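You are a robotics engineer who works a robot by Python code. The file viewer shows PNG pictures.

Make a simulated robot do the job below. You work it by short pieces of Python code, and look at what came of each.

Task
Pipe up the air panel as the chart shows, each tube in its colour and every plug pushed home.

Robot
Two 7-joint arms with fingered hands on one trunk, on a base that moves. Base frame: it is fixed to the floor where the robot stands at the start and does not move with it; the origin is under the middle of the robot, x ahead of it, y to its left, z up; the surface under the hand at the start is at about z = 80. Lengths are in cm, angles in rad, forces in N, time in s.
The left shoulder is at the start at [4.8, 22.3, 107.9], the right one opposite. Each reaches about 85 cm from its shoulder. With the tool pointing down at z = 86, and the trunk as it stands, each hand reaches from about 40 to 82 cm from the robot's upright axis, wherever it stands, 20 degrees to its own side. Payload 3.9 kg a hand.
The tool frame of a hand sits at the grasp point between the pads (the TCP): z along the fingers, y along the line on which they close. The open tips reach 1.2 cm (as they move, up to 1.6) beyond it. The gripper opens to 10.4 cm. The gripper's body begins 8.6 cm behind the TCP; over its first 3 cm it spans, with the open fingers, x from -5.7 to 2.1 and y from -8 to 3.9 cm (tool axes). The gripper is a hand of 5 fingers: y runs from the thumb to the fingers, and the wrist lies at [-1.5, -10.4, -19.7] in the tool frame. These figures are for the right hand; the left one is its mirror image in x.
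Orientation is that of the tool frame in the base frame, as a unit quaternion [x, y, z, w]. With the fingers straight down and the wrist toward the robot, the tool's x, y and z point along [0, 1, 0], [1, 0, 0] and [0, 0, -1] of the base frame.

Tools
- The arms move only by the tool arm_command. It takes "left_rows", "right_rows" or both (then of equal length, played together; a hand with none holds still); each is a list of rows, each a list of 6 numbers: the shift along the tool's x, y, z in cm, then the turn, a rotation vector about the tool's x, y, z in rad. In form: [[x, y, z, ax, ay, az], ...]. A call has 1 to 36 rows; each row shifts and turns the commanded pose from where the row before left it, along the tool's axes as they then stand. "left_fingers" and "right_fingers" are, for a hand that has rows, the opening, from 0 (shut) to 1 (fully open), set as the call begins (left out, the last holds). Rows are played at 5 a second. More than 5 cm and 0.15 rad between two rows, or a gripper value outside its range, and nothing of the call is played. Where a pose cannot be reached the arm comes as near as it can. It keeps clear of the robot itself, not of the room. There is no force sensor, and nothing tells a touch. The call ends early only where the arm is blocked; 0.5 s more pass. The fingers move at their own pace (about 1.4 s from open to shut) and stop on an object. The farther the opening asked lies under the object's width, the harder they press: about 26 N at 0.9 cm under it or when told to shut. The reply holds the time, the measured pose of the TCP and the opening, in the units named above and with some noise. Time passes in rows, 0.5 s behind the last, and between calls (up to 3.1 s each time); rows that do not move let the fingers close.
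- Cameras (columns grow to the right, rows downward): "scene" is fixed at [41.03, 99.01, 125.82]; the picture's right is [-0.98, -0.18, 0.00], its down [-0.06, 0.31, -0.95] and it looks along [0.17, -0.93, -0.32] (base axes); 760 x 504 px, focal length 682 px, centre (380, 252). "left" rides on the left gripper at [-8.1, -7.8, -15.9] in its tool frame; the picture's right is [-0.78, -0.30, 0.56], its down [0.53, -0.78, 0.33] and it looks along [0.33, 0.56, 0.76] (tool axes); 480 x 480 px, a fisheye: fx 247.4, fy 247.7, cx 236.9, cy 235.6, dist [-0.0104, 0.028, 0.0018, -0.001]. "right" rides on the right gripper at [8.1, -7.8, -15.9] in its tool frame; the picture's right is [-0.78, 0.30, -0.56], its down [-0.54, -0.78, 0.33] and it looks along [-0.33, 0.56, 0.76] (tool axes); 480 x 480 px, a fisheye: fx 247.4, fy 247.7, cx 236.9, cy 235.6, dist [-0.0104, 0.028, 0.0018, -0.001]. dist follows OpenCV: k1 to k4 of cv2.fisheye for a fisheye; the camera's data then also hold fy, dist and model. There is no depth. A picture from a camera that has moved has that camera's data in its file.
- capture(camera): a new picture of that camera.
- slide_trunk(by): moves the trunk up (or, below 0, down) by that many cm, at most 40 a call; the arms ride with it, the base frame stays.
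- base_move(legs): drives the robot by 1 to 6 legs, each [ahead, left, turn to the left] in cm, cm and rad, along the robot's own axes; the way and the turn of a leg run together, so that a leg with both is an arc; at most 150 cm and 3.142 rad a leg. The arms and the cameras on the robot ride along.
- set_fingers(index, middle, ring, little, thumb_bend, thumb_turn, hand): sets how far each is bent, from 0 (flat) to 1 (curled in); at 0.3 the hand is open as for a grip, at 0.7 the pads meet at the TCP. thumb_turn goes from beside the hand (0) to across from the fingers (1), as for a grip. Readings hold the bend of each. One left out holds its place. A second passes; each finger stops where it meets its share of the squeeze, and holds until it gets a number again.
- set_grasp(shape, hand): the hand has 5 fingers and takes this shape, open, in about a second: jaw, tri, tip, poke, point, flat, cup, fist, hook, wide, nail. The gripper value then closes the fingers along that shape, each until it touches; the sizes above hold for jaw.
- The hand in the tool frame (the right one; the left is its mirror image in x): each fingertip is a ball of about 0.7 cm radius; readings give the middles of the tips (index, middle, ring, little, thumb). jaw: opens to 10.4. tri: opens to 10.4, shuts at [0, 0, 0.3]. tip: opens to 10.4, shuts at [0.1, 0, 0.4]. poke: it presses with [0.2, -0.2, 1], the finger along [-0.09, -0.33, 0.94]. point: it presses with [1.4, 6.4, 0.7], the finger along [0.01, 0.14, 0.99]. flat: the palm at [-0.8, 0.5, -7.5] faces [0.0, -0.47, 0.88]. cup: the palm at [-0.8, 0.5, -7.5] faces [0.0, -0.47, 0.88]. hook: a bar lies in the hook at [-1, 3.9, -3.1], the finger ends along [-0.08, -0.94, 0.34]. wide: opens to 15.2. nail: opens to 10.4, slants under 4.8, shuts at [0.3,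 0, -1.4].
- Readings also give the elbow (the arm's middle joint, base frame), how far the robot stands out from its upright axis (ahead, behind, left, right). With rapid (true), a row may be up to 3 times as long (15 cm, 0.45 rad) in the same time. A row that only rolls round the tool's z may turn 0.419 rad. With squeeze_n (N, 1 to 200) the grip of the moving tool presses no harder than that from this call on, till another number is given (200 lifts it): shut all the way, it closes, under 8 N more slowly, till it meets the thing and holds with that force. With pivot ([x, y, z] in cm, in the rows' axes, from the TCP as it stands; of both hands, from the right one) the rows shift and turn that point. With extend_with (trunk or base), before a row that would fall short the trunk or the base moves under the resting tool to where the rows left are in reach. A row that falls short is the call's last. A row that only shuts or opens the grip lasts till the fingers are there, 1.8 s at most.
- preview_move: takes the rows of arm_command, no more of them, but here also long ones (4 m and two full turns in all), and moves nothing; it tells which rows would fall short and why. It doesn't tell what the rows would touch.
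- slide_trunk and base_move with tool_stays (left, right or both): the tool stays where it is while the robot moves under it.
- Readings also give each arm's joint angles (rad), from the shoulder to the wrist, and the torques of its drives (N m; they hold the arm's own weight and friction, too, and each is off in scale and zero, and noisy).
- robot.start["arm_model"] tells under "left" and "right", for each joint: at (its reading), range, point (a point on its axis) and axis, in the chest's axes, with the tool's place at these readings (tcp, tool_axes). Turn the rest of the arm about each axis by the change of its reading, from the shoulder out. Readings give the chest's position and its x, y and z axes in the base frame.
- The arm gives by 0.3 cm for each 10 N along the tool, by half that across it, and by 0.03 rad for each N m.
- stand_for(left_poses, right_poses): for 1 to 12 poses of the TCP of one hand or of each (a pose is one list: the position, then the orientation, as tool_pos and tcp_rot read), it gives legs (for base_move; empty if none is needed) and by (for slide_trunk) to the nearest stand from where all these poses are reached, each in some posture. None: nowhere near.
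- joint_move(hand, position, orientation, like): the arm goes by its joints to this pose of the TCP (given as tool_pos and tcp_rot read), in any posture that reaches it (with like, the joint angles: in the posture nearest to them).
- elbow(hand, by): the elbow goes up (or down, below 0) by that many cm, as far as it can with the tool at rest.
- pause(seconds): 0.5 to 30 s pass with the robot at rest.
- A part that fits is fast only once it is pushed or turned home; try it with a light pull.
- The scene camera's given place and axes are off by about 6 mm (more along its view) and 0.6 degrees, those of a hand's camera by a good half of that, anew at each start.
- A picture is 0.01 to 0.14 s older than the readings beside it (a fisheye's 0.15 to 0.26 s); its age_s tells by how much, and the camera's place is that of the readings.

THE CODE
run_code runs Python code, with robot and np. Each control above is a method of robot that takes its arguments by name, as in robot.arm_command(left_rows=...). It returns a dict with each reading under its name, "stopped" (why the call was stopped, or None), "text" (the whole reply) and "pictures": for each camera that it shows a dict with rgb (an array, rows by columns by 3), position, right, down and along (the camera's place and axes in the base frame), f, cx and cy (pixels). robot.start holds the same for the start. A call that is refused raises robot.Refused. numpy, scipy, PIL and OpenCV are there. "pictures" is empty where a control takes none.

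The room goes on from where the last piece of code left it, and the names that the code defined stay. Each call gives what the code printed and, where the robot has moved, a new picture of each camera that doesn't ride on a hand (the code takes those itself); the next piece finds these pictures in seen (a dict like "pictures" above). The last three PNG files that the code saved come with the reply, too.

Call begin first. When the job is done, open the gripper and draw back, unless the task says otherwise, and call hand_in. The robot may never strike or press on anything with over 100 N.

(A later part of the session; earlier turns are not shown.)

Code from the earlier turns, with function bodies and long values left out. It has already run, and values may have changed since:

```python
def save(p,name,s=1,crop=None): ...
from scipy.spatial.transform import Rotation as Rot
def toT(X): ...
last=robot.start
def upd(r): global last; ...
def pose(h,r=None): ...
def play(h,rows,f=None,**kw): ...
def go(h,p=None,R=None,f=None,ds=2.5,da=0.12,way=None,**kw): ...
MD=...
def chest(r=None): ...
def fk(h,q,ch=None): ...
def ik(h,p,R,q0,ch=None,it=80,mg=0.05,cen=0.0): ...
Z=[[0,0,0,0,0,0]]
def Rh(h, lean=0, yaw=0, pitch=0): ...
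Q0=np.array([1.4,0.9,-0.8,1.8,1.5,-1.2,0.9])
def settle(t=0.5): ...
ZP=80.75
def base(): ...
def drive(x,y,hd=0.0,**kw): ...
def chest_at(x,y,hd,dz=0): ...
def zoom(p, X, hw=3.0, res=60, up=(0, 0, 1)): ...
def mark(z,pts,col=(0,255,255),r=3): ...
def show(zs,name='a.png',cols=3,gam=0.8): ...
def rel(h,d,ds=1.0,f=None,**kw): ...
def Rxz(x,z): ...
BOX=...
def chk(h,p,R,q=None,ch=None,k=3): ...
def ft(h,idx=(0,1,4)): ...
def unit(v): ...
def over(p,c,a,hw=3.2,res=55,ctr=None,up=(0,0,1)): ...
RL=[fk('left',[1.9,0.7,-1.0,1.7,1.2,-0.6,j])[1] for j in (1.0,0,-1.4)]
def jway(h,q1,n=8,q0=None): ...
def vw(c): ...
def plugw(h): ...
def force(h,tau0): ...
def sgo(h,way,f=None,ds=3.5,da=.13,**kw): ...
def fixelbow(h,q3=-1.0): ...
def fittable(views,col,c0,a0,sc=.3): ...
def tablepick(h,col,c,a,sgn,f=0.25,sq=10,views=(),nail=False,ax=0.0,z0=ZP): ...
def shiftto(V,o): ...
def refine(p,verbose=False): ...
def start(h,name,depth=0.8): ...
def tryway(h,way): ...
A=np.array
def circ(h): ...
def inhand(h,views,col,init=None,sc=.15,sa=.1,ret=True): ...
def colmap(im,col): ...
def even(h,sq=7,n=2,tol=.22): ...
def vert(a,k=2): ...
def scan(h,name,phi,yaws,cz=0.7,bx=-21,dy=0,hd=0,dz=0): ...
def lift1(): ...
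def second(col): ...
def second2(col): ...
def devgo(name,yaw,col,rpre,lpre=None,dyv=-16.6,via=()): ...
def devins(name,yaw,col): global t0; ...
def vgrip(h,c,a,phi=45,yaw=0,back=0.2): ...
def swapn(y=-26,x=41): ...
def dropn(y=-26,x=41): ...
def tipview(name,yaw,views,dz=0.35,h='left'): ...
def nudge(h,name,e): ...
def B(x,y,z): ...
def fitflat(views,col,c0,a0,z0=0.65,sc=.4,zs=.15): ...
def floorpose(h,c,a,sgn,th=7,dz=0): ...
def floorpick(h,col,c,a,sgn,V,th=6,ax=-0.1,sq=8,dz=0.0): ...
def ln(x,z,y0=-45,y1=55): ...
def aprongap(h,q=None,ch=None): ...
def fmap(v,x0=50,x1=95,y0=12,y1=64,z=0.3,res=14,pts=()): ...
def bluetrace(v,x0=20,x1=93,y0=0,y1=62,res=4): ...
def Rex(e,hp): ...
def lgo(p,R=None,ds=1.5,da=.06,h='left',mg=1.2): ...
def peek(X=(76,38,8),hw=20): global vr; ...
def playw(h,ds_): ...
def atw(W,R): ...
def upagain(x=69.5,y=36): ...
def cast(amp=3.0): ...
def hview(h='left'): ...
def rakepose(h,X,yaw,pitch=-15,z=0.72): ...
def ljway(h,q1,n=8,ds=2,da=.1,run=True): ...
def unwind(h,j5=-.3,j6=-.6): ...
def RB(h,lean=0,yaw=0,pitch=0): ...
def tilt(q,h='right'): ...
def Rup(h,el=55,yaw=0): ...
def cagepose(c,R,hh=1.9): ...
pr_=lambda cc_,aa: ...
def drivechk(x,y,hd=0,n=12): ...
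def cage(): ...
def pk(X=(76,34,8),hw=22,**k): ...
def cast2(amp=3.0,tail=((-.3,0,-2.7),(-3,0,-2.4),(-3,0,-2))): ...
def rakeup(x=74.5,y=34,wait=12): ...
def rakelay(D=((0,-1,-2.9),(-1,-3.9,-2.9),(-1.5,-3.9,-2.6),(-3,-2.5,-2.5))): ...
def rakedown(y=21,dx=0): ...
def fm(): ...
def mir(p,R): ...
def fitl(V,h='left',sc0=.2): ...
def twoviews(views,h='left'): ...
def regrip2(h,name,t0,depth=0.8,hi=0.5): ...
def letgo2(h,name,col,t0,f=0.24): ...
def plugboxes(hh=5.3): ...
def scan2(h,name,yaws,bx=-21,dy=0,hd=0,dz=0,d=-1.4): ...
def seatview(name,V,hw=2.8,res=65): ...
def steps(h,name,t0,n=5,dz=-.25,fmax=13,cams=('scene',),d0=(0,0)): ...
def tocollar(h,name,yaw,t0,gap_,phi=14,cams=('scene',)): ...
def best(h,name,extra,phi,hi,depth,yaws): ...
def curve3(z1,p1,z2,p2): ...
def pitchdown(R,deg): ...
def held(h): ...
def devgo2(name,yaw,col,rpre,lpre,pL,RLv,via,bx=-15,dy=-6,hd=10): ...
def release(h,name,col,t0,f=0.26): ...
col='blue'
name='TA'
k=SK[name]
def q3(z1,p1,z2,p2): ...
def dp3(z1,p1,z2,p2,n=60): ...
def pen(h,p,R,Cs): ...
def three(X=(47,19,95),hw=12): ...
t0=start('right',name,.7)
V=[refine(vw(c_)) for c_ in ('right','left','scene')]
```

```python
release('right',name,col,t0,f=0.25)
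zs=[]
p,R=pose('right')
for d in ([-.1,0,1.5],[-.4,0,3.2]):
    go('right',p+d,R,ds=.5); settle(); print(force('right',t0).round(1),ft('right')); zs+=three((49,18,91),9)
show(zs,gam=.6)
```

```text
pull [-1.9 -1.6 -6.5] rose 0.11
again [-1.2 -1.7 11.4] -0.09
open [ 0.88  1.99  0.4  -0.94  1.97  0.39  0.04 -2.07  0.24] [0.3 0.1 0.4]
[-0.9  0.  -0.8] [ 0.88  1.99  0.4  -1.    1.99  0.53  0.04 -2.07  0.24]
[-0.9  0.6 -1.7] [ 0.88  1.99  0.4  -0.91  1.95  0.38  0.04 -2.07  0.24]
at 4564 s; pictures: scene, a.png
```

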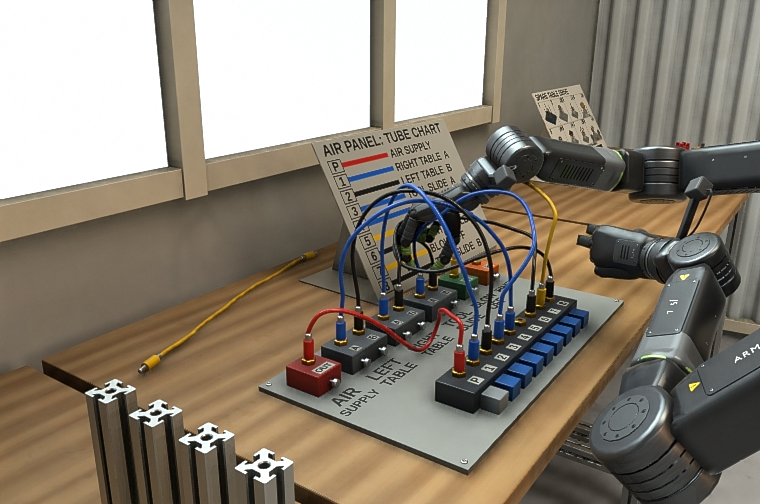

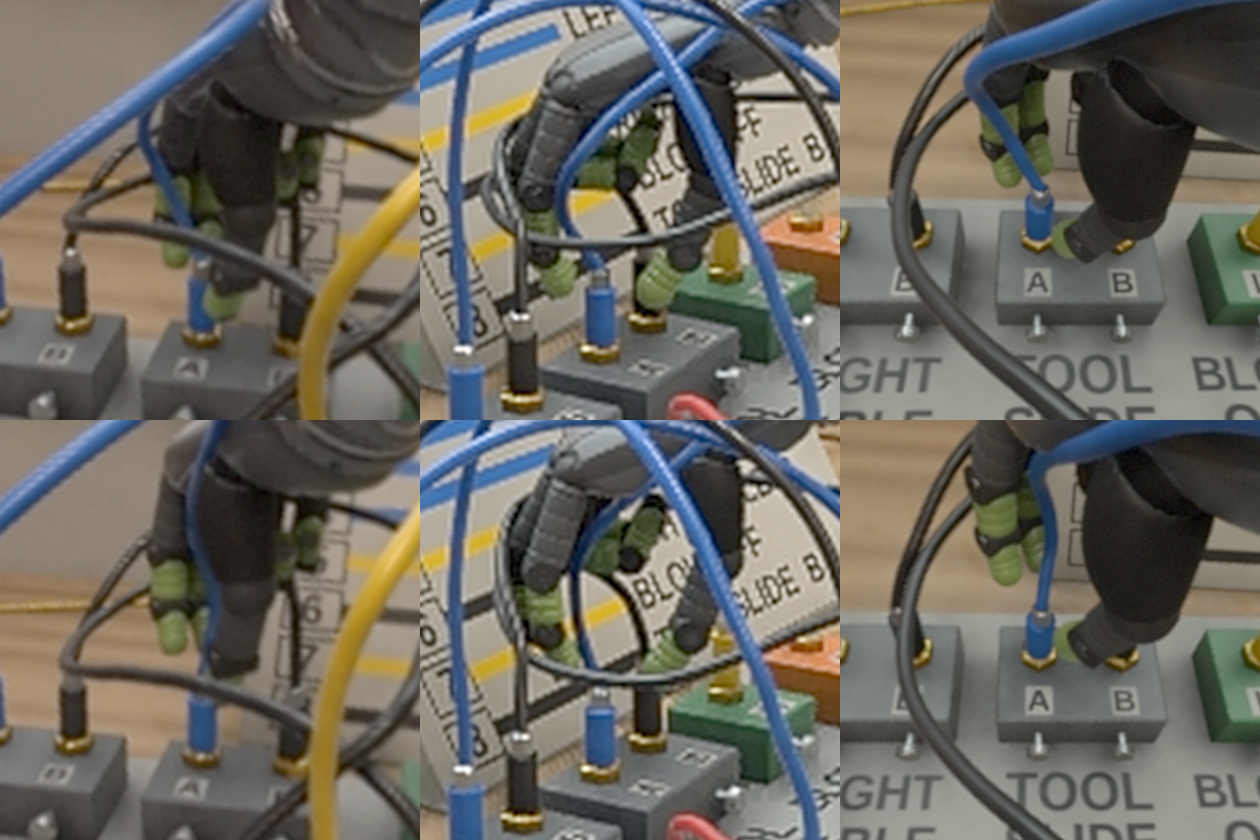

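```python
zs=[]
for d in ([-1.6,-.5,6],[-3.5,-1.2,9]):
    go('right',p+d,R,ds=.7); settle(); F=force('right',t0); print(F.round(1)); zs+=three((48,17,95),11)
    if np.linalg.norm(F)>6: break
show(zs,gam=.6)
```

```text
[-1.6  1.6 -2.4]
[-2.8 -1.5 -0.3]
at 4568 s; pictures: scene, a.png
```

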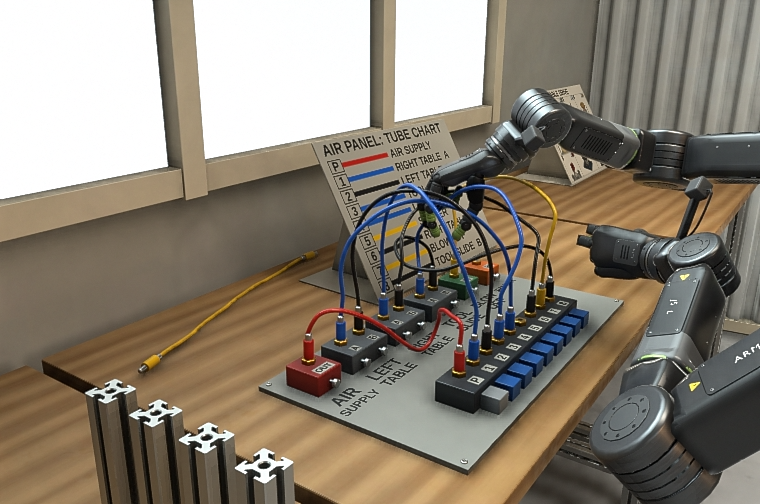

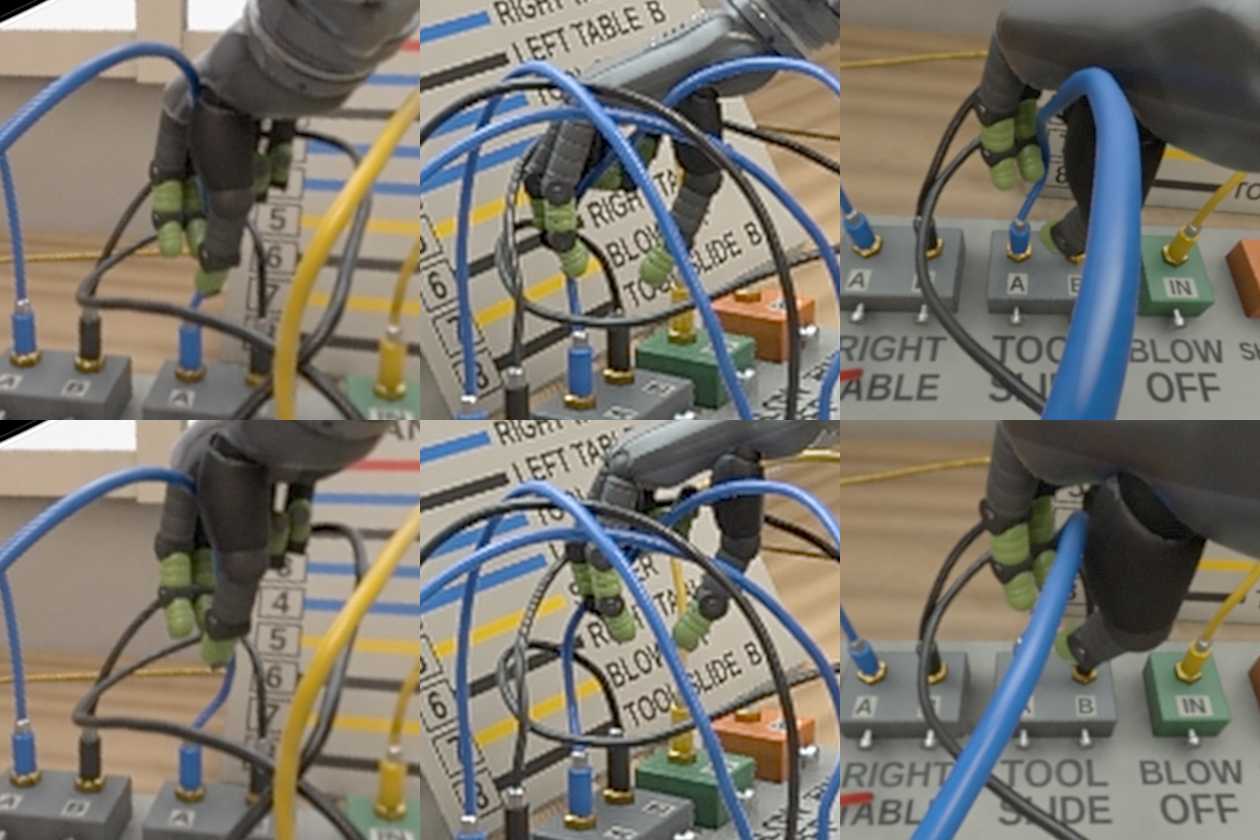

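```python
play('right',Z,0.42); settle(); zs=[]
for d in ([-3.3,-1.0,12.5],[-3.3,-1.0,17]):
    go('right',p+d,R,ds=.7); settle(); F=force('right',t0); print(F.round(1)); zs+=three((47,17,98),13)
    if np.linalg.norm(F)>7: break
show(zs,gam=.6)
```

```text
[-3.2 -1.5  0.1]
[-2.7 -0.5  0.1]
at 4574 s; pictures: scene, a.png
```

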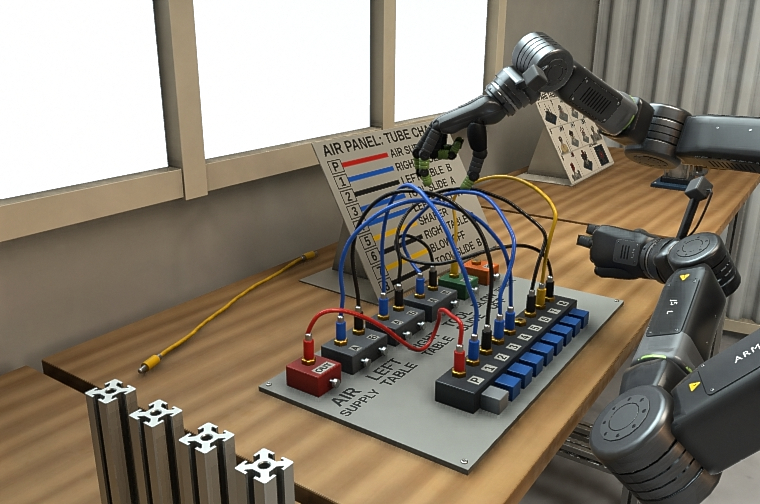

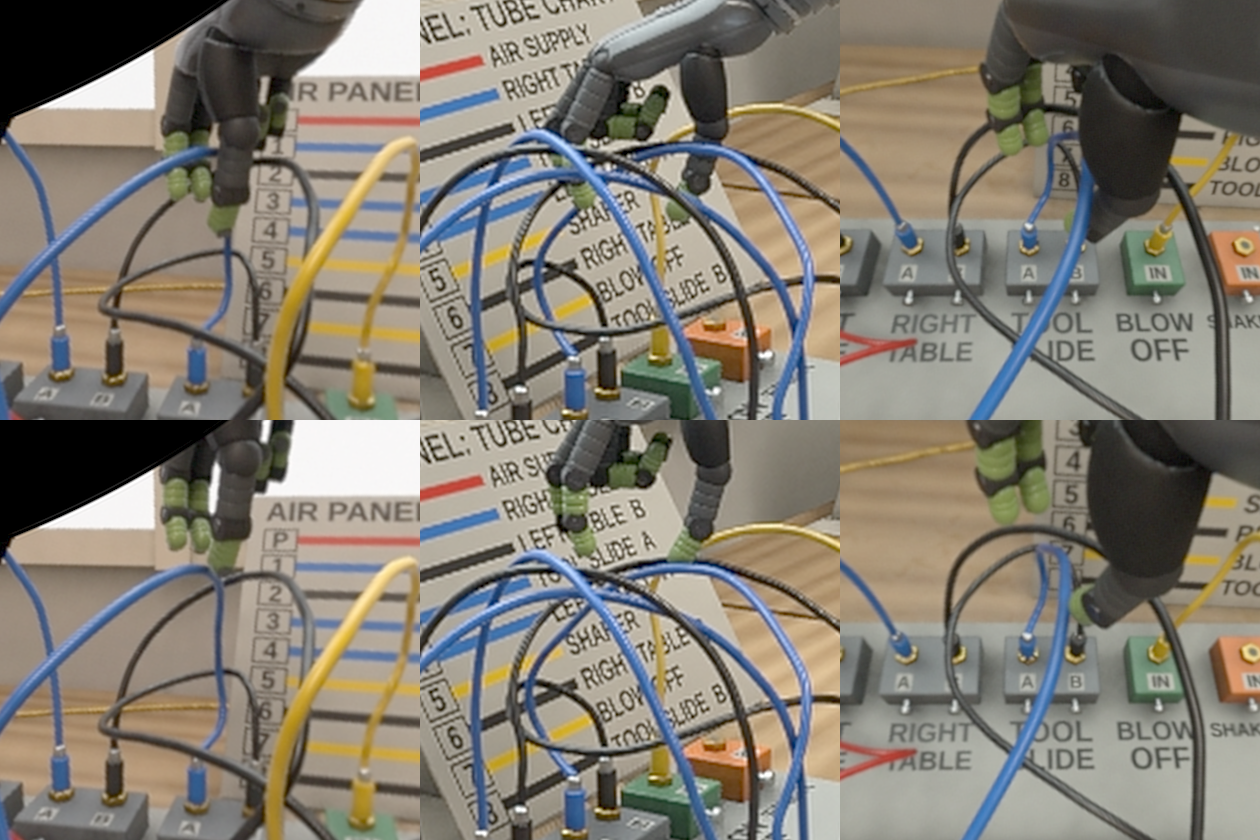

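```python
sgo('right',(A([42,10,118.]),Rh('right',25,20,4)),ds=2); plugboxes(); settle()
vs=[vw('scene') for i in range(3)]; vs[0]['rgb']=np.mean([v['rgb'] for v in vs],0).astype(np.uint8); vs=vs[0]
order=['P','1','2','3','4','5','6','7','8','OUT','LA','LB','RA','RB','TA','TB','BL','SH']
show([seatview(n,[vs],2.8,40)[0] for n in order],cols=6,gam=.6)
vr=vw('right'); show([zoom(vr,[50,30,84],42,12,up=(1,0,0))],'b.png',gam=.6)
```

```text
at 4577 s; pictures: scene, a.png, b.png
```

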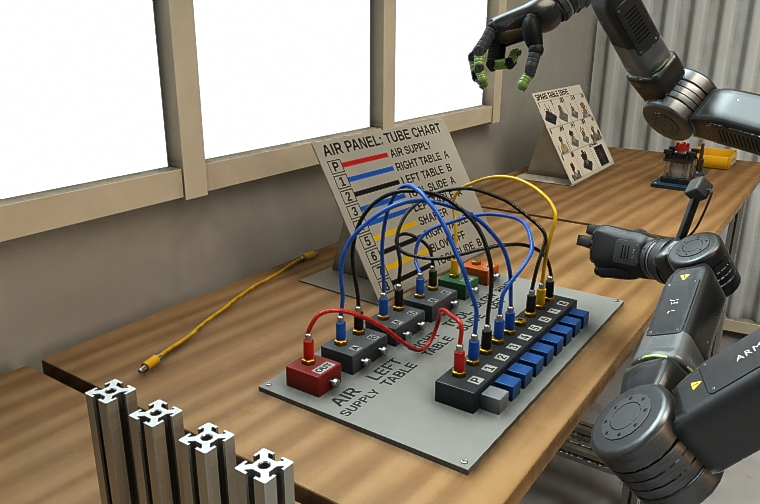

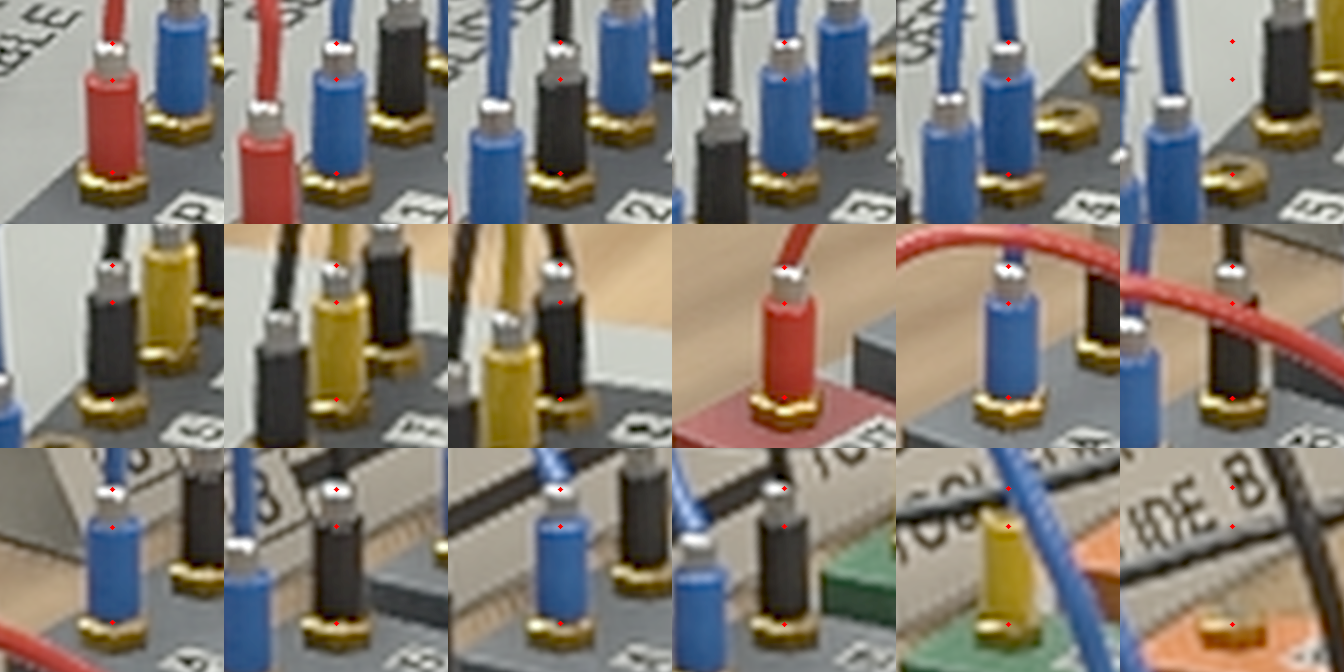

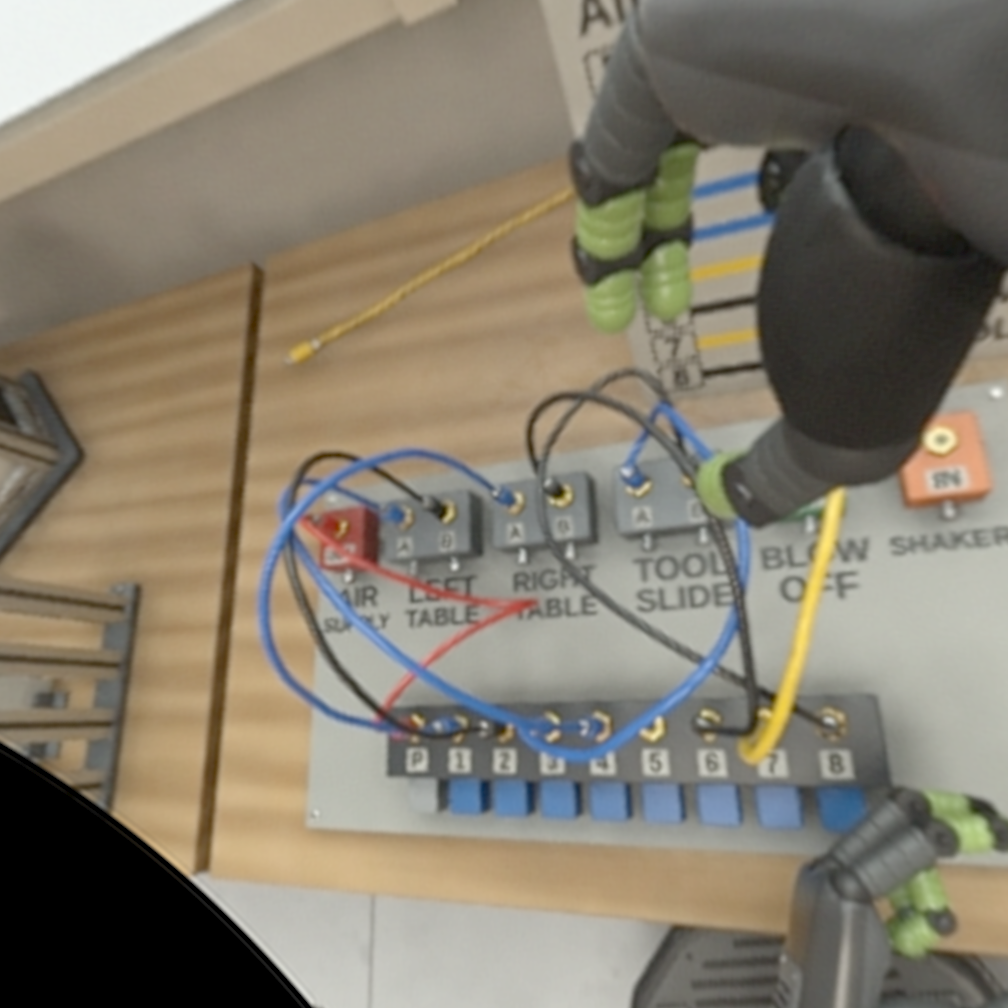

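```python
import linecache
ks=[k_ for k_ in linecache.cache if str(k_).startswith('code')]
print(len(ks))
src={int(k_[4:]):''.join(linecache.cache[k_][2]) for k_ in ks if k_[4:].isdigit()}
hit=[n for n in sorted(src) if 'mir(' in src[n] or "tablepick('left'" in src[n] or 'drive(9' in src[n]]
print(hit)
```

```text
416
[68, 69, 72, 75, 185, 299, 300, 301, 415]
at 4577 s; pictures: none, as the robot has not moved
```

```python
print(last['stands out'], {k_:BOX[k_] for k_ in ('posts','mach','legL','table','apron','plate','wall','sill')})
print(RL); print(MD['left']['rg'].T)
zr=zoom(vr,[42,42,95],16,28,up=(1,0,0)); zsn=zoom(vs,[42,40,95],16,28); show([zr,zsn],gam=.6)
c,a,sc=fittable([vr,vs],'yellow',[71.3,55.5,ZP],unit([-.33,.94,0]),.6); print(c,a,sc); show([over(v,c,a,up=(0,0,1)) for v in (vr,vs)],'b.png')
```

```text
[62.2, 40.7, 33.4, 48.4] {'posts': ([23, 75, 80], [48, 81, 96.5]), 'mach': ([50, 88, 80], [78, 115, 98]), 'legL': ([22, 55, 0], [27.5, 70, 77]), 'table': ([19.7, -200, 76.8], [87, 200, 80.1]), 'apron': ([22.4, -200, 72.5], [27, 200, 77]), 'plate': ([24, -7, 80], [55, 51, 80.8]), 'wall': ([91.5, -200, 0], [99, 200, 200]), 'sill': ([88.4, -200, 97], [99, 200, 200])}
[array([[ 0.68,  0.61,  0.41],
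       [ 0.57, -0.08, -0.82],
       [-0.46,  0.79, -0.4 ]]), array([[ 0.57,  0.06,  0.82],
       [ 0.66, -0.62, -0.41],
       [ 0.49,  0.78, -0.4 ]]), array([[-0.34, -0.09,  0.94],
       [-0.13, -0.98, -0.14],
       [ 0.93, -0.17,  0.32]])]
[[-1.15 -0.4  -2.57  0.03 -2.86 -2.01 -3.  ]
 [ 2.97  2.57  2.57  2.51  2.86  2.01  3.  ]]
[71.69 55.16 80.77] [-0.28  0.96  0.  ] [0.11 0.47]
at 4577 s; pictures: a.png, b.png
```

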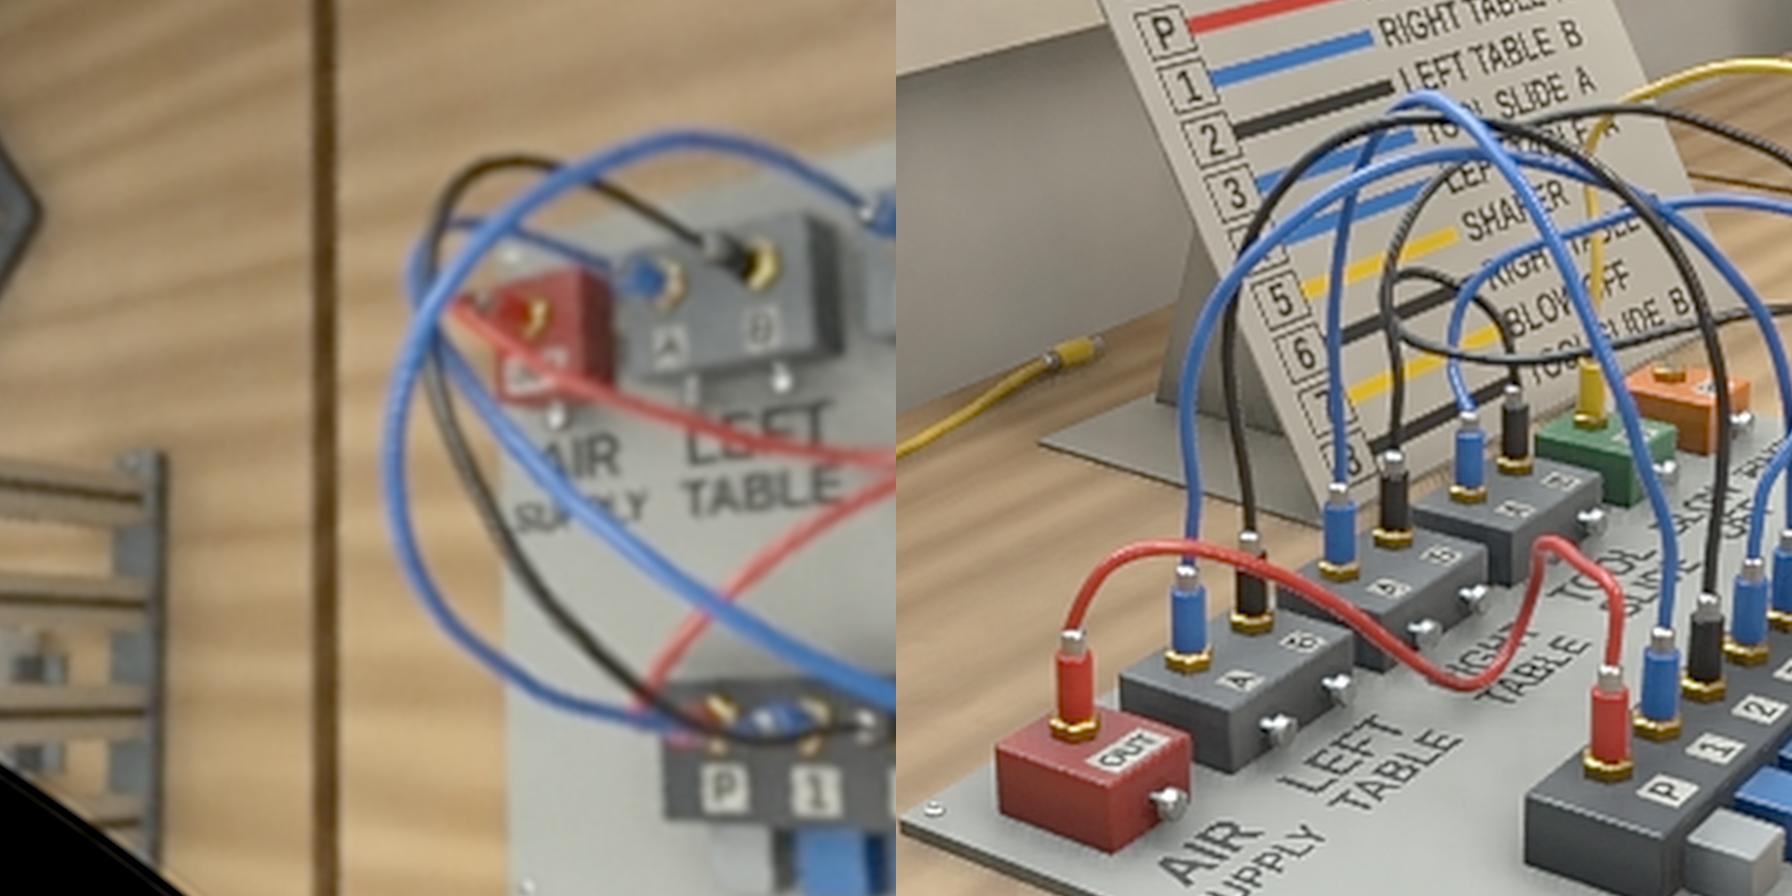

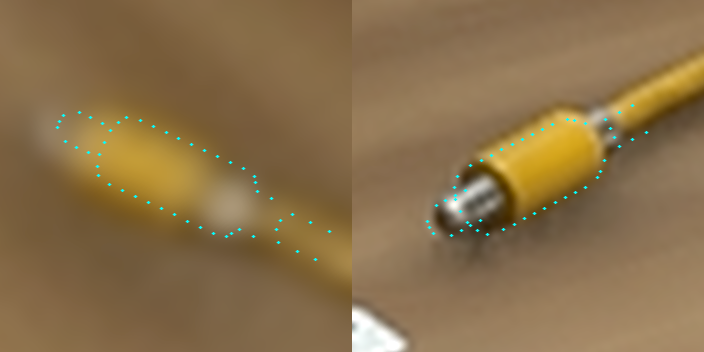

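```python
C1=dp3(zr,[(875,212),(800,165),(700,137),(590,160),(490,240),(410,370),(397,500),(440,620),(540,700),(650,718),(760,720)],zsn,[(444,485),(439,320),(459,180),(504,105),(544,100),(604,160),(674,280),(744,430),(772,540),(767,630)])
print(C1[::7].round(1).tolist())
BOX['arch']=([30,3,80],[54,42,106]); BOX['archr']=([30,40,80],[52,48,93])
Rp=Rxz(A([-.3,.95,0]),[0,0,-1]); pp=A([71.5,55.3,79.4])
for b_ in ((9,22,0),(4,25,0),(0,28,-10),(-5,35,-20),(-9,42,-25),(-9,45,-40),(-12,50,-40)):
    ch=chest_at(*b_)
    for qs in (Q0,A([1.6,1.0,-1.2,1.0,1.5,-.8,.9])):
        q,n=ik('left',pp,Rp,qs,ch=ch,cen=.15); P=fk('left',q,ch)[2]
        print(b_,q,round(n,3),'elbow',P[3].round(),[x for x in chk('left',pp,Rp,q,ch,k=8) if x[1] not in('table',)][:3])
```

```text
len 45.6
[[50.0, 28.9, 88.9], [50.0, 29.3, 94.4], [49.1, 29.6, 99.7], [46.6, 30.8, 104.2], [43.6, 32.5, 105.9], [40.5, 34.5, 105.8], [37.3, 35.7, 103.7], [34.6, 36.2, 100.4], [32.9, 34.8, 96.2], [32.5, 33.3, 91.4]]
(9, 22, 0) [ 1.15  0.83 -1.09  1.45  0.71 -1.18  0.93] 0.0 elbow [34. 67. 99.] [(1.1, 'posts', 'elbow'), (5.4, 'legLB', 'iDIP'), (6.1, 'archr', 'fa3')]
(9, 22, 0) [ 1.26  0.86 -1.26  1.45  0.77 -1.13  1.  ] 0.0 elbow [ 34.  68. 101.] [(1.5, 'posts', 'elbow'), (5.4, 'legLB', 'iDIP'), (6.3, 'archr', 'wrist')]
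(4, 25, 0) [ 1.23  0.65 -1.1   1.21  0.7  -1.16  0.87] 0.0 elbow [33. 66. 99.] [(2.7, 'posts', 'elbow'), (5.4, 'legLB', 'iDIP'), (5.7, 'archr', 'fa3')]
(4, 25, 0) [ 1.31  0.68 -1.26  1.21  0.78 -1.11  0.93] 0.0 elbow [ 34.  66. 101.] [(2.8, 'posts', 'elbow'), (5.4, 'legLB', 'iDIP'), (6.1, 'archr', 'fa3')]
(0, 28, -10) [ 1.19  0.78 -1.06  1.21  0.7  -1.16  0.92] 0.0 elbow [34. 67. 99.] [(1.7, 'posts', 'elbow'), (5.4, 'legLB', 'iDIP'), (6.0, 'archr', 'fa3')]
(0, 28, -10) [ 1.29  0.81 -1.24  1.21  0.78 -1.11  0.98] 0.0 elbow [ 34.  67. 101.] [(2.1, 'posts', 'elbow'), (5.4, 'legLB', 'iDIP'), (6.3, 'archr', 'wrist')]
(-5, 35, -20) [ 1.2   0.82 -1.04  1.13  0.68 -1.18  0.98] 0.0 elbow [ 35.  68. 100.] [(0.4, 'posts', 'elbow'), (5.4, 'legLB', 'iDIP'), (6.3, 'archr', 'wrist')]
(-5, 35, -20) [ 1.29  0.85 -1.23  1.13  0.78 -1.13  1.05] 0.0 elbow [ 35.  69. 102.] [(1.1, 'posts', 'elbow'), (5.4, 'legLB', 'iDIP'), (6.3, 'archr', 'wrist')]
(-9, 42, -25) [ 1.25  0.71 -1.04  0.93  0.65 -1.17  0.99] 0.0 elbow [ 35.  68. 100.] [(0.6, 'posts', 'elbow'), (5.4, 'legLB', 'iDIP'), (6.3, 'archr', 'wrist')]
(-9, 42, -25) [ 1.33  0.74 -1.23  0.93  0.76 -1.12  1.05] 0.0 elbow [ 35.  69. 102.] [(1.2, 'posts', 'elbow'), (5.4, 'legLB', 'iDIP'), (6.3, 'archr', 'wrist')]
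(-9, 45, -40) [ 1.06  1.12 -0.98  1.23  0.73 -1.21  1.17] 0.0 elbow [ 37.  72. 102.] [(-1.3, 'posts', 'elbow'), (5.4, 'legLB', 'iDIP'), (6.3, 'archr', 'wrist')]
(-9, 45, -40) [ 1.21  1.15 -1.22  1.23  0.81 -1.16  1.23] 0.0 elbow [ 38.  73. 104.] [(0.5, 'posts', 'elbow'), (5.4, 'legLB', 'iDIP'), (6.3, 'archr', 'wrist')]
(-12, 50, -40) [ 1.18  0.92 -1.    0.98  0.67 -1.21  1.1 ] 0.0 elbow [ 36.  71. 101.] [(-1.3, 'posts', 'elbow'), (5.4, 'legLB', 'iDIP'), (6.3, 'archr', 'wrist')]
(-12, 50, -40) [ 1.28  0.95 -1.22  0.98  0.78 -1.16  1.16] 0.0 elbow [ 37.  71. 103.] [(0.1, 'posts', 'elbow'), (5.4, 'legLB', 'iDIP'), (6.3, 'archr', 'wrist')]
at 4577 s; pictures: none, as the robot has not moved
```

```python
res=[]
for bx in (0,4,8):
  for by in (14,18,22):
    for hd in (0,10):
      for dz in (0,8):
        ch=chest_at(bx,by,hd,dz); q,n=ik('left',pp,Rp,A([1.6,1.0,-1.2,1.0,1.5,-.8,.9]),ch=ch,cen=.15); P=fk('left',q,ch)[2]
        L=[x for x in chk('left',pp,Rp,q,ch,k=12) if x[1] not in('table','legLB','apron')][:2]
        if n<.01: res.append((L[0][0],(bx,by,hd,dz),q.round(2),P[3].round(),L))
for r_ in sorted(res,key=lambda r:-r[0])[:12]: print(r_)
print(chest()[0]-np.r_[base()[:2],0],chest()[1][:,0])
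```

```text
(6.2, (8, 18, 0, 8), array([ 1.11,  0.81, -1.22,  1.22,  0.73, -0.91,  0.9 ]), array([ 33.,  63., 106.]), [(6.2, 'archr', 'fa3'), (6.8, 'arch', 'upper')])
(6.1, (4, 22, 0, 8), array([ 1.17,  0.64, -1.23,  1.04,  0.72, -0.92,  0.87]), array([ 33.,  62., 105.]), [(6.1, 'archr', 'fa3'), (7.6, 'arch', 'wrist')])
(6.0, (8, 22, 10, 8), array([ 1.19,  0.48, -1.26,  1.05,  0.69, -0.94,  0.86]), array([ 33.,  62., 104.]), [(6.0, 'archr', 'fa3'), (7.6, 'arch', 'wrist')])
(5.9, (8, 22, 0, 8), array([ 1.12,  0.77, -1.24,  1.28,  0.67, -0.97,  1.  ]), array([ 34.,  66., 105.]), [(5.9, 'posts', 'elbow'), (6.3, 'archr', 'wrist')])
(5.6, (4, 18, 0, 8), array([ 1.17,  0.68, -1.21,  0.98,  0.79, -0.86,  0.76]), array([ 32.,  59., 106.]), [(5.6, 'archr', 'fa3'), (7.2, 'arch', 'upper')])
(5.5, (8, 18, 10, 8), array([ 1.2 ,  0.52, -1.24,  0.99,  0.75, -0.89,  0.75]), array([ 32.,  60., 105.]), [(5.5, 'archr', 'fa3'), (7.3, 'arch', 'upper')])
(5.3, (0, 22, 0, 8), array([ 1.24,  0.48, -1.2 ,  0.71,  0.79, -0.83,  0.7 ]), array([ 32.,  58., 106.]), [(5.3, 'archr', 'fa3'), (7.6, 'arch', 'fa3')])
(5.3, (4, 22, 10, 8), array([ 1.25,  0.32, -1.24,  0.73,  0.76, -0.85,  0.7 ]), array([ 32.,  58., 105.]), [(5.3, 'archr', 'fa3'), (7.6, 'arch', 'wrist')])
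(5.2, (4, 18, 0, 0), array([ 1.29,  0.76, -1.22,  1.13,  0.86, -1.02,  0.76]), array([ 32.,  61., 101.]), [(5.2, 'archr', 'fa3'), (6.7, 'arch', 'upper')])
(5.1, (4, 14, 0, 8), array([ 1.17,  0.71, -1.18,  0.89,  0.87, -0.81,  0.63]), array([ 32.,  56., 106.]), [(5.1, 'archr', 'fa3'), (5.8, 'arch', 'upper')])
(5.1, (8, 18, 10, 0), array([ 1.32,  0.59, -1.25,  1.14,  0.83, -1.04,  0.76]), array([ 32.,  62., 101.]), [(5.1, 'archr', 'fa3'), (6.9, 'arch', 'upper')])
(5.0, (0, 22, 0, 0), array([ 1.34,  0.57, -1.22,  0.9 ,  0.84, -1.01,  0.72]), array([ 32.,  60., 101.]), [(5.0, 'archr', 'fa3'), (7.6, 'arch', 'wrist')])
[  0.53  -0.27 110.3 ] [ 0.98  0.18 -0.11]
at 4577 s; pictures: none, as the robot has not moved
```

```python
ch=chest_at(4,21,0,8); q,n=ik('left',pp,Rp,A([1.6,1.0,-1.2,1.0,1.5,-.8,.9]),ch=ch,cen=.15)
LW=[(A([70,58,84.]),Rh('left',0,18)),(A([68,59,95.]),Rh('left',-20,10,3)),(A([66,59,110.]),Rh('left',-42,-5,6)),(A([64,59,126.]),Rh('left',-62,-25,8)),(A([62,60,146.]),Rh('left',-80,-45,10))]
def chain(h,q,W,ch=None,n=5,p0=None):
    p0,R0=fk(h,q,ch)[:2]
    for p,R in W:
        for t in np.linspace(0,1,n+1)[1:]:
            Rt=R0@Rot.from_rotvec(Rot.from_matrix(R0.T@R).as_rotvec()*t).as_matrix(); q,e=ik(h,p0+(p-p0)*t,Rt,q,ch=ch,cen=.03)
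        print(p,q,round(e,3),'x',R[:,0],'elb',fk(h,q,ch)[2][3].round(),[x for x in chk(h,p,R,q,ch,k=8) if x[1] not in('table','legLB','apron')][:2]); p0,R0=p,R
    return q
qh=chain('left',q,LW,ch)
```

```text
[70. 58. 84.] [ 1.13  0.75 -1.05  1.17  0.73 -1.03  0.77] 0.0 x [-0.31  0.95  0.  ] elb [ 30.  64. 106.] [(7.1, 'posts', 'elbow'), (9.3, 'arch', 'wrist')]
[68. 59. 95.] [ 1.3   0.81 -1.1   1.43  0.6  -1.36  0.61] 0.0 x [-0.16  0.93  0.34] elb [ 31.  66. 110.] [(5.7, 'arch', 'cam'), (9.2, 'posts', 'elbow')]
[ 66.  59. 110.] [ 1.55  0.89 -1.17  1.68  0.57 -1.52  0.24] 0.0 x [0.06 0.74 0.67] elb [ 30.  67. 116.] [(7.4, 'arch', 'cam'), (13.6, 'posts', 'elbow')]
[ 64.  59. 126.] [ 1.76  0.99 -1.09  1.81  0.69 -1.42 -0.27] 0.0 x [0.2  0.43 0.88] elb [ 28.  70. 120.] [(16.4, 'arch', 'upper'), (17.5, 'posts', 'elbow')]
[ 62.  60. 146.] [ 2.01  0.95 -0.87  1.55  1.03 -1.25 -0.99] 0.0 x [0.12 0.12 0.98] elb [ 27.  69. 126.] [(17.9, 'arch', 'upper'), (22.7, 'posts', 'elbow')]
at 4577 s; pictures: none, as the robot has not moved
```

```python
drive(-34,21,0); print(base(),pose('left')[0],pose('right')[0])
sgo('right',(B(36,-30,112),RB('right',35,10,5)),ds=3); 
upd(robot.set_grasp(shape='nail',hand='left')); play('left',Z,0.22)
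tp,tR=B(47,36,104),RB('left',10,5,8); q1,n=ik('left',tp,tR,A([1.4,1.0,-1.0,1.8,1.0,-1.2,.9]),cen=.2); print(q1,n)
w=jway('left',q1); print([x[0].round() for x in w]); tryway('left',w)
```

```text
[-33.45  20.6    0.  ] [ 3.67  0.55 93.68] [ 21.89   7.98 118.01]
[ 1.39  1.42 -0.84  2.05  1.33 -1.29  0.78] 5.843317726458396e-10
[array([10.,  7., 90.]), array([14., 15., 88.]), array([18., 23., 88.]), array([20., 31., 90.]), array([20., 39., 92.]), array([19., 46., 96.]), array([ 17.,  52., 100.]), array([ 13.,  57., 104.])]
[ 9.57  7.29 90.19] [ 1.    0.36 -1.36  2.12 -0.06 -1.09  2.25] x [ 0.01  0.48 -0.88] err 0.00 margin 0.39
[14.4  14.82 88.34] [ 1.12  0.53 -1.37  2.11  0.14 -1.1   2.11] x [-0.02  0.66 -0.75] err 0.00 margin 0.40
[17.88 22.93 88.18] [ 1.24  0.7  -1.38  2.1   0.35 -1.09  1.94] x [-0.07  0.78 -0.62] err 0.00 margin 0.41
[19.85 31.09 89.51] [ 1.36  0.86 -1.39  2.09  0.56 -1.08  1.75] x [-0.11  0.87 -0.49] err 0.00 margin 0.42
[20.27 38.85 92.07] [ 1.47  1.02 -1.38  2.08  0.77 -1.08  1.52] x [-0.13  0.92 -0.38] err 0.00 margin 0.43
[19.24 45.85 95.55] [ 1.57  1.17 -1.36  2.07  0.98 -1.1   1.28] x [-0.14  0.95 -0.29] err 0.00 margin 0.44
[16.89 51.88 99.62] [ 1.66  1.32 -1.31  2.06  1.18 -1.16  1.03] x [-0.13  0.97 -0.22] err 0.00 margin 0.45
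[ 13.39  56.8  104.  ] [ 1.75  1.45 -1.24  2.05  1.36 -1.23  0.79] x [-0.09  0.98 -0.17] err 0.00 margin 0.46
(6.1, 'arch', 'iPIP', [20.3, 38.8, 92.1]) every row is in reach
left fingertips at the last pose, as now bent (base frame): [[37.7, 45.3, 105.5], [35.8, 47.8, 108.2], [36.0, 49.5, 108.7], [36.2, 50.7, 109.2], [34.2, 46.6, 105.1]]
at 4585 s; pictures: scene
```

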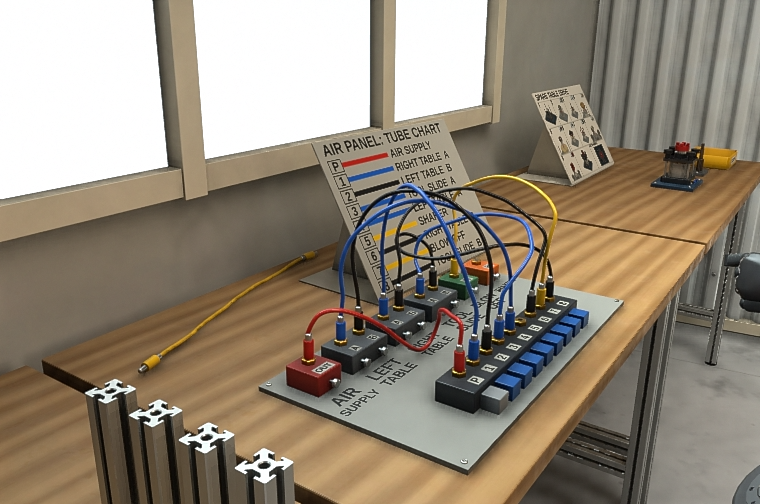

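```python
tp,tR=B(56,36,101),RB('left',5,12,8); q1,n=ik('left',tp,tR,A([1.4,1.0,-1.0,1.8,1.0,-1.2,.9]),cen=.2); print(q1,n)
sgo('left',[(B(46,5,98),RB('left',45,5,10)),(B(52,24,100),RB('left',20,10,8)),(tp,tR)],ds=3); print(A(last['left_joint angles']))
print(fixelbow('left',-1.2))
r=upd(robot.slide_trunk(by=8.)); print(r.get('stopped'),chest()[0],pose('left')[0],pose('right')[0],toT(last['left_elbow']),toT(last['right_elbow']))
print(drivechk(4,21,0)); print(last['stands out'])
```

```text
[ 1.48  1.15 -1.03  1.81  1.05 -1.35  0.85] 3.101481507014249e-10
[ 1.59  1.17 -1.19  1.8   1.08 -1.29  0.88]
[ 1.59  1.17 -1.19  1.8   1.08 -1.29  0.88]
None [-35.79  20.59 118.48] [ 22.39  56.81 108.76] [  2.68  -9.2  119.95] [-14.17  69.96 111.51] [-31.62 -34.25 120.55]
((24.5, (8.8, 'posts', 'elbow'), 'left', np.float64(1.0)), (24.5, (8.8, 'posts', 'elbow'), 'left', np.float64(1.0)))
[61.9, 36.8, 56.9, 61.7]
at 4592 s; pictures: scene
```

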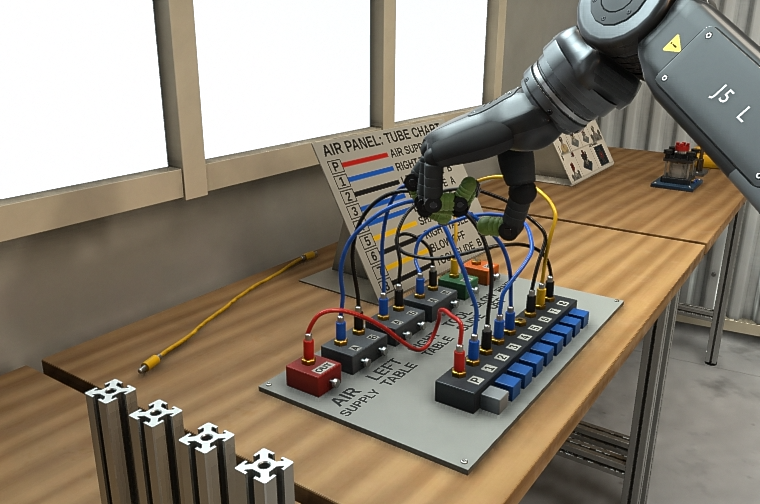

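```python
r=drive(4.5,21,0); print(r.get('stopped'),base(),pose('left')[0],toT(last['left_elbow']))
col='yellow'
sgo('left',(A([70,56,92.]),Rh('left',0,16,3)),ds=2); settle(); vl=vw('left'); vl['occ']=[]; vs=vw('scene')
c,a,sc=fittable([vl,vs],col,[71.5,55.3,ZP],unit([-.3,.95,0]),.5); print(c,a,sc,toT(last['left_elbow']),A(last['left_joint angles']))
show([over(vl,c,a,up=(1,0,0)),over(vs,c,a,up=(0,0,1))],gam=.7); save(vl,'b.png',1.7)
```

```text
None [ 4.24 20.79 -0.01] [ 60.66  56.68 108.77] [ 24.    69.87 111.7 ]
[71.5  55.23 80.8 ] [-0.31  0.95  0.01] [0.52 0.37] [ 29.6   62.22 106.62] [ 1.08  0.68 -0.84  1.22  0.64 -1.2   0.66]
at 4599 s; pictures: scene, a.png, b.png
```

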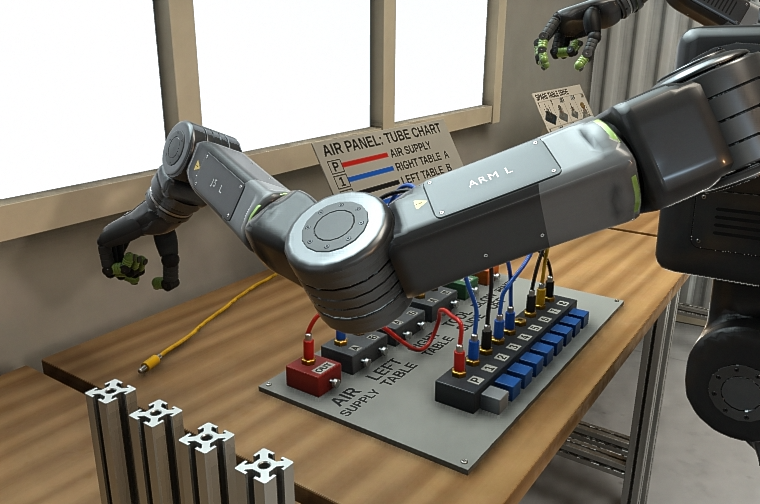

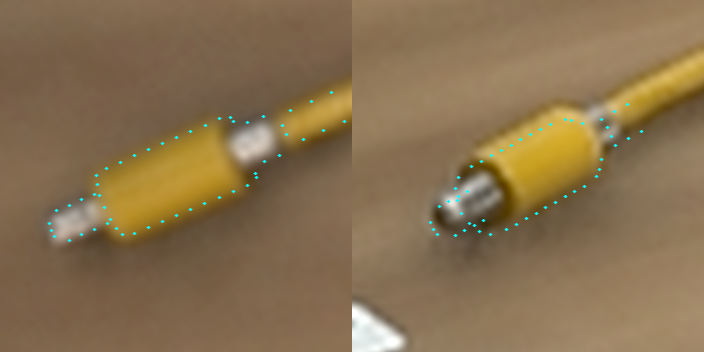

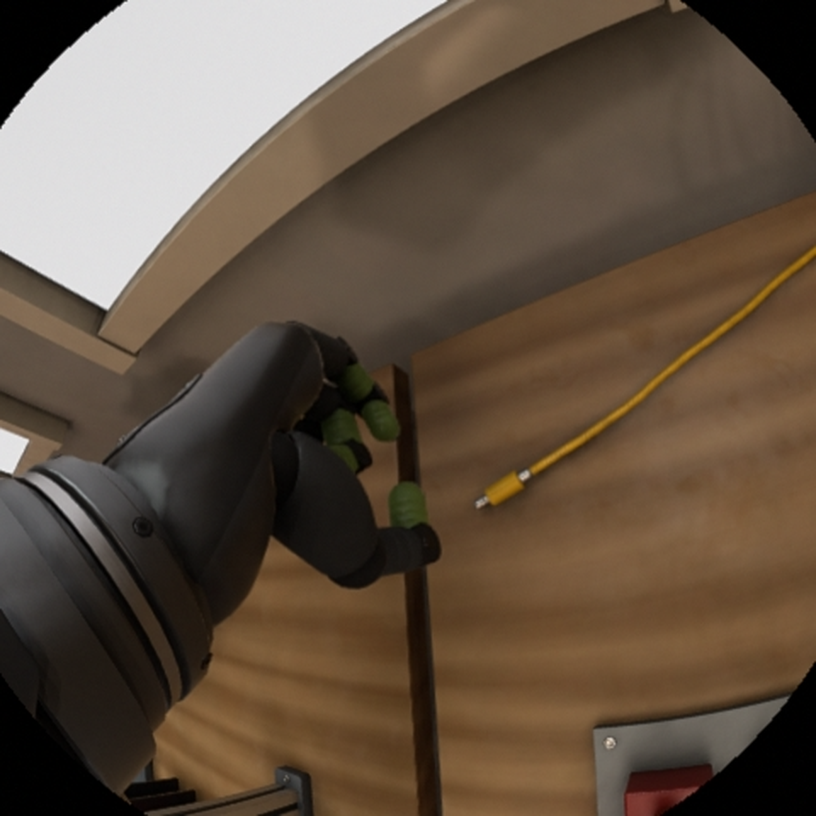

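```python
upd(robot.elbow(hand='left',by=3.)); print(toT(last['left_elbow']),A(last['left_joint angles']))
zs=tablepick('left',col,c,a,1,f=.22,sq=8,views=[vl],nail=True,ax=-.1)
pl,Rl=pose('left'); zs.append(zoom(vw('scene'),pl-1.4*Rl[:,2],3.2,55)); show(zs,gam=.7); print(toT(last['left_elbow']),held('left'))
```

```text
[ 29.62  63.92 109.88] [ 1.22  0.75 -1.11  1.22  0.78 -1.11  0.77]
plug [71.44 55.22 80.75] [-0.31  0.95 -0.  ] [0.52 0.41 0.33]
 z 79.25 [1.8 0.3 2.3] [-0.21  1.88 -1.44  0.9  -0.36 -4.69 -0.2  -1.92 -1.5 ]
held 0.92 [-0.32  1.11 -1.36  0.9  -0.33 -5.9  -0.36 -1.38 -1.58]
[ 31.4   59.57 106.09] 2.49
at 4615 s; pictures: scene, a.png
```

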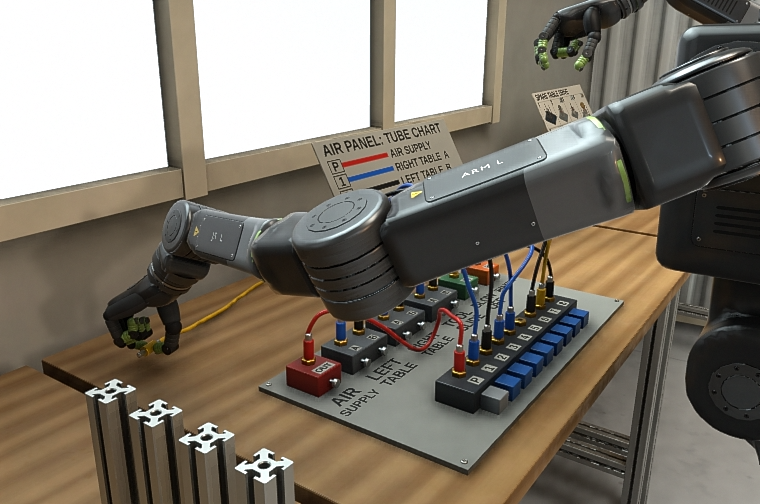

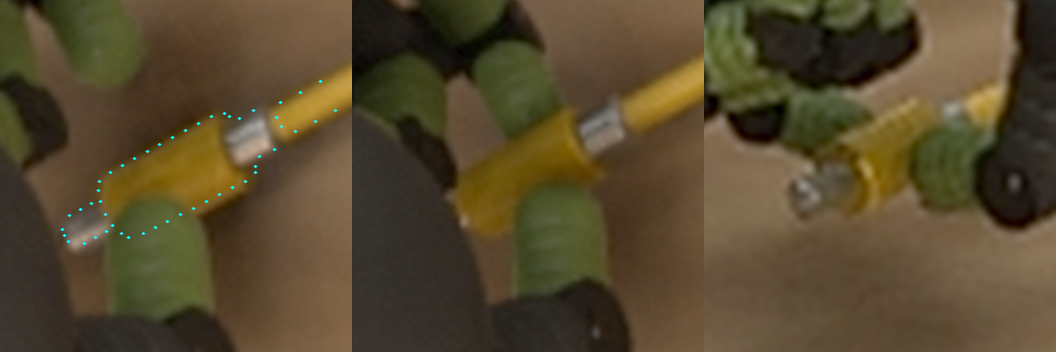

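```python
zs=[]
def own(h,hw=3.5,res=50): 
    p_,R_=pose(h); return zoom(vw(h),p_-1.4*R_[:,2]*(last[h+'_shape']=='nail'),hw,res,up=R_[:,1])
for w in ((A([68.5,60,83.]),Rh('left',-2,20)),(A([66,61,93.]),Rh('left',-20,14,3))):
    sgo('left',w,ds=1.2,da=.06); settle(); print(held('left'),ft('left'),toT(last['left_elbow'])); zs.append(own('left')); zs.append(zoom(vw('left'),[76,32,82],25,7,up=(1,0,0)))
show(zs,cols=4,gam=.7)
```

```text
2.38 [-0.32  1.11 -1.36  0.9  -0.33 -5.9  -0.2  -1.27 -1.56] [ 28.93  63.8  107.05]
2.25 [-0.36  0.98 -1.56  0.9  -0.33 -5.9  -0.2  -1.27 -1.56] [ 28.58  65.93 111.15]
at 4620 s; pictures: scene, a.png
```

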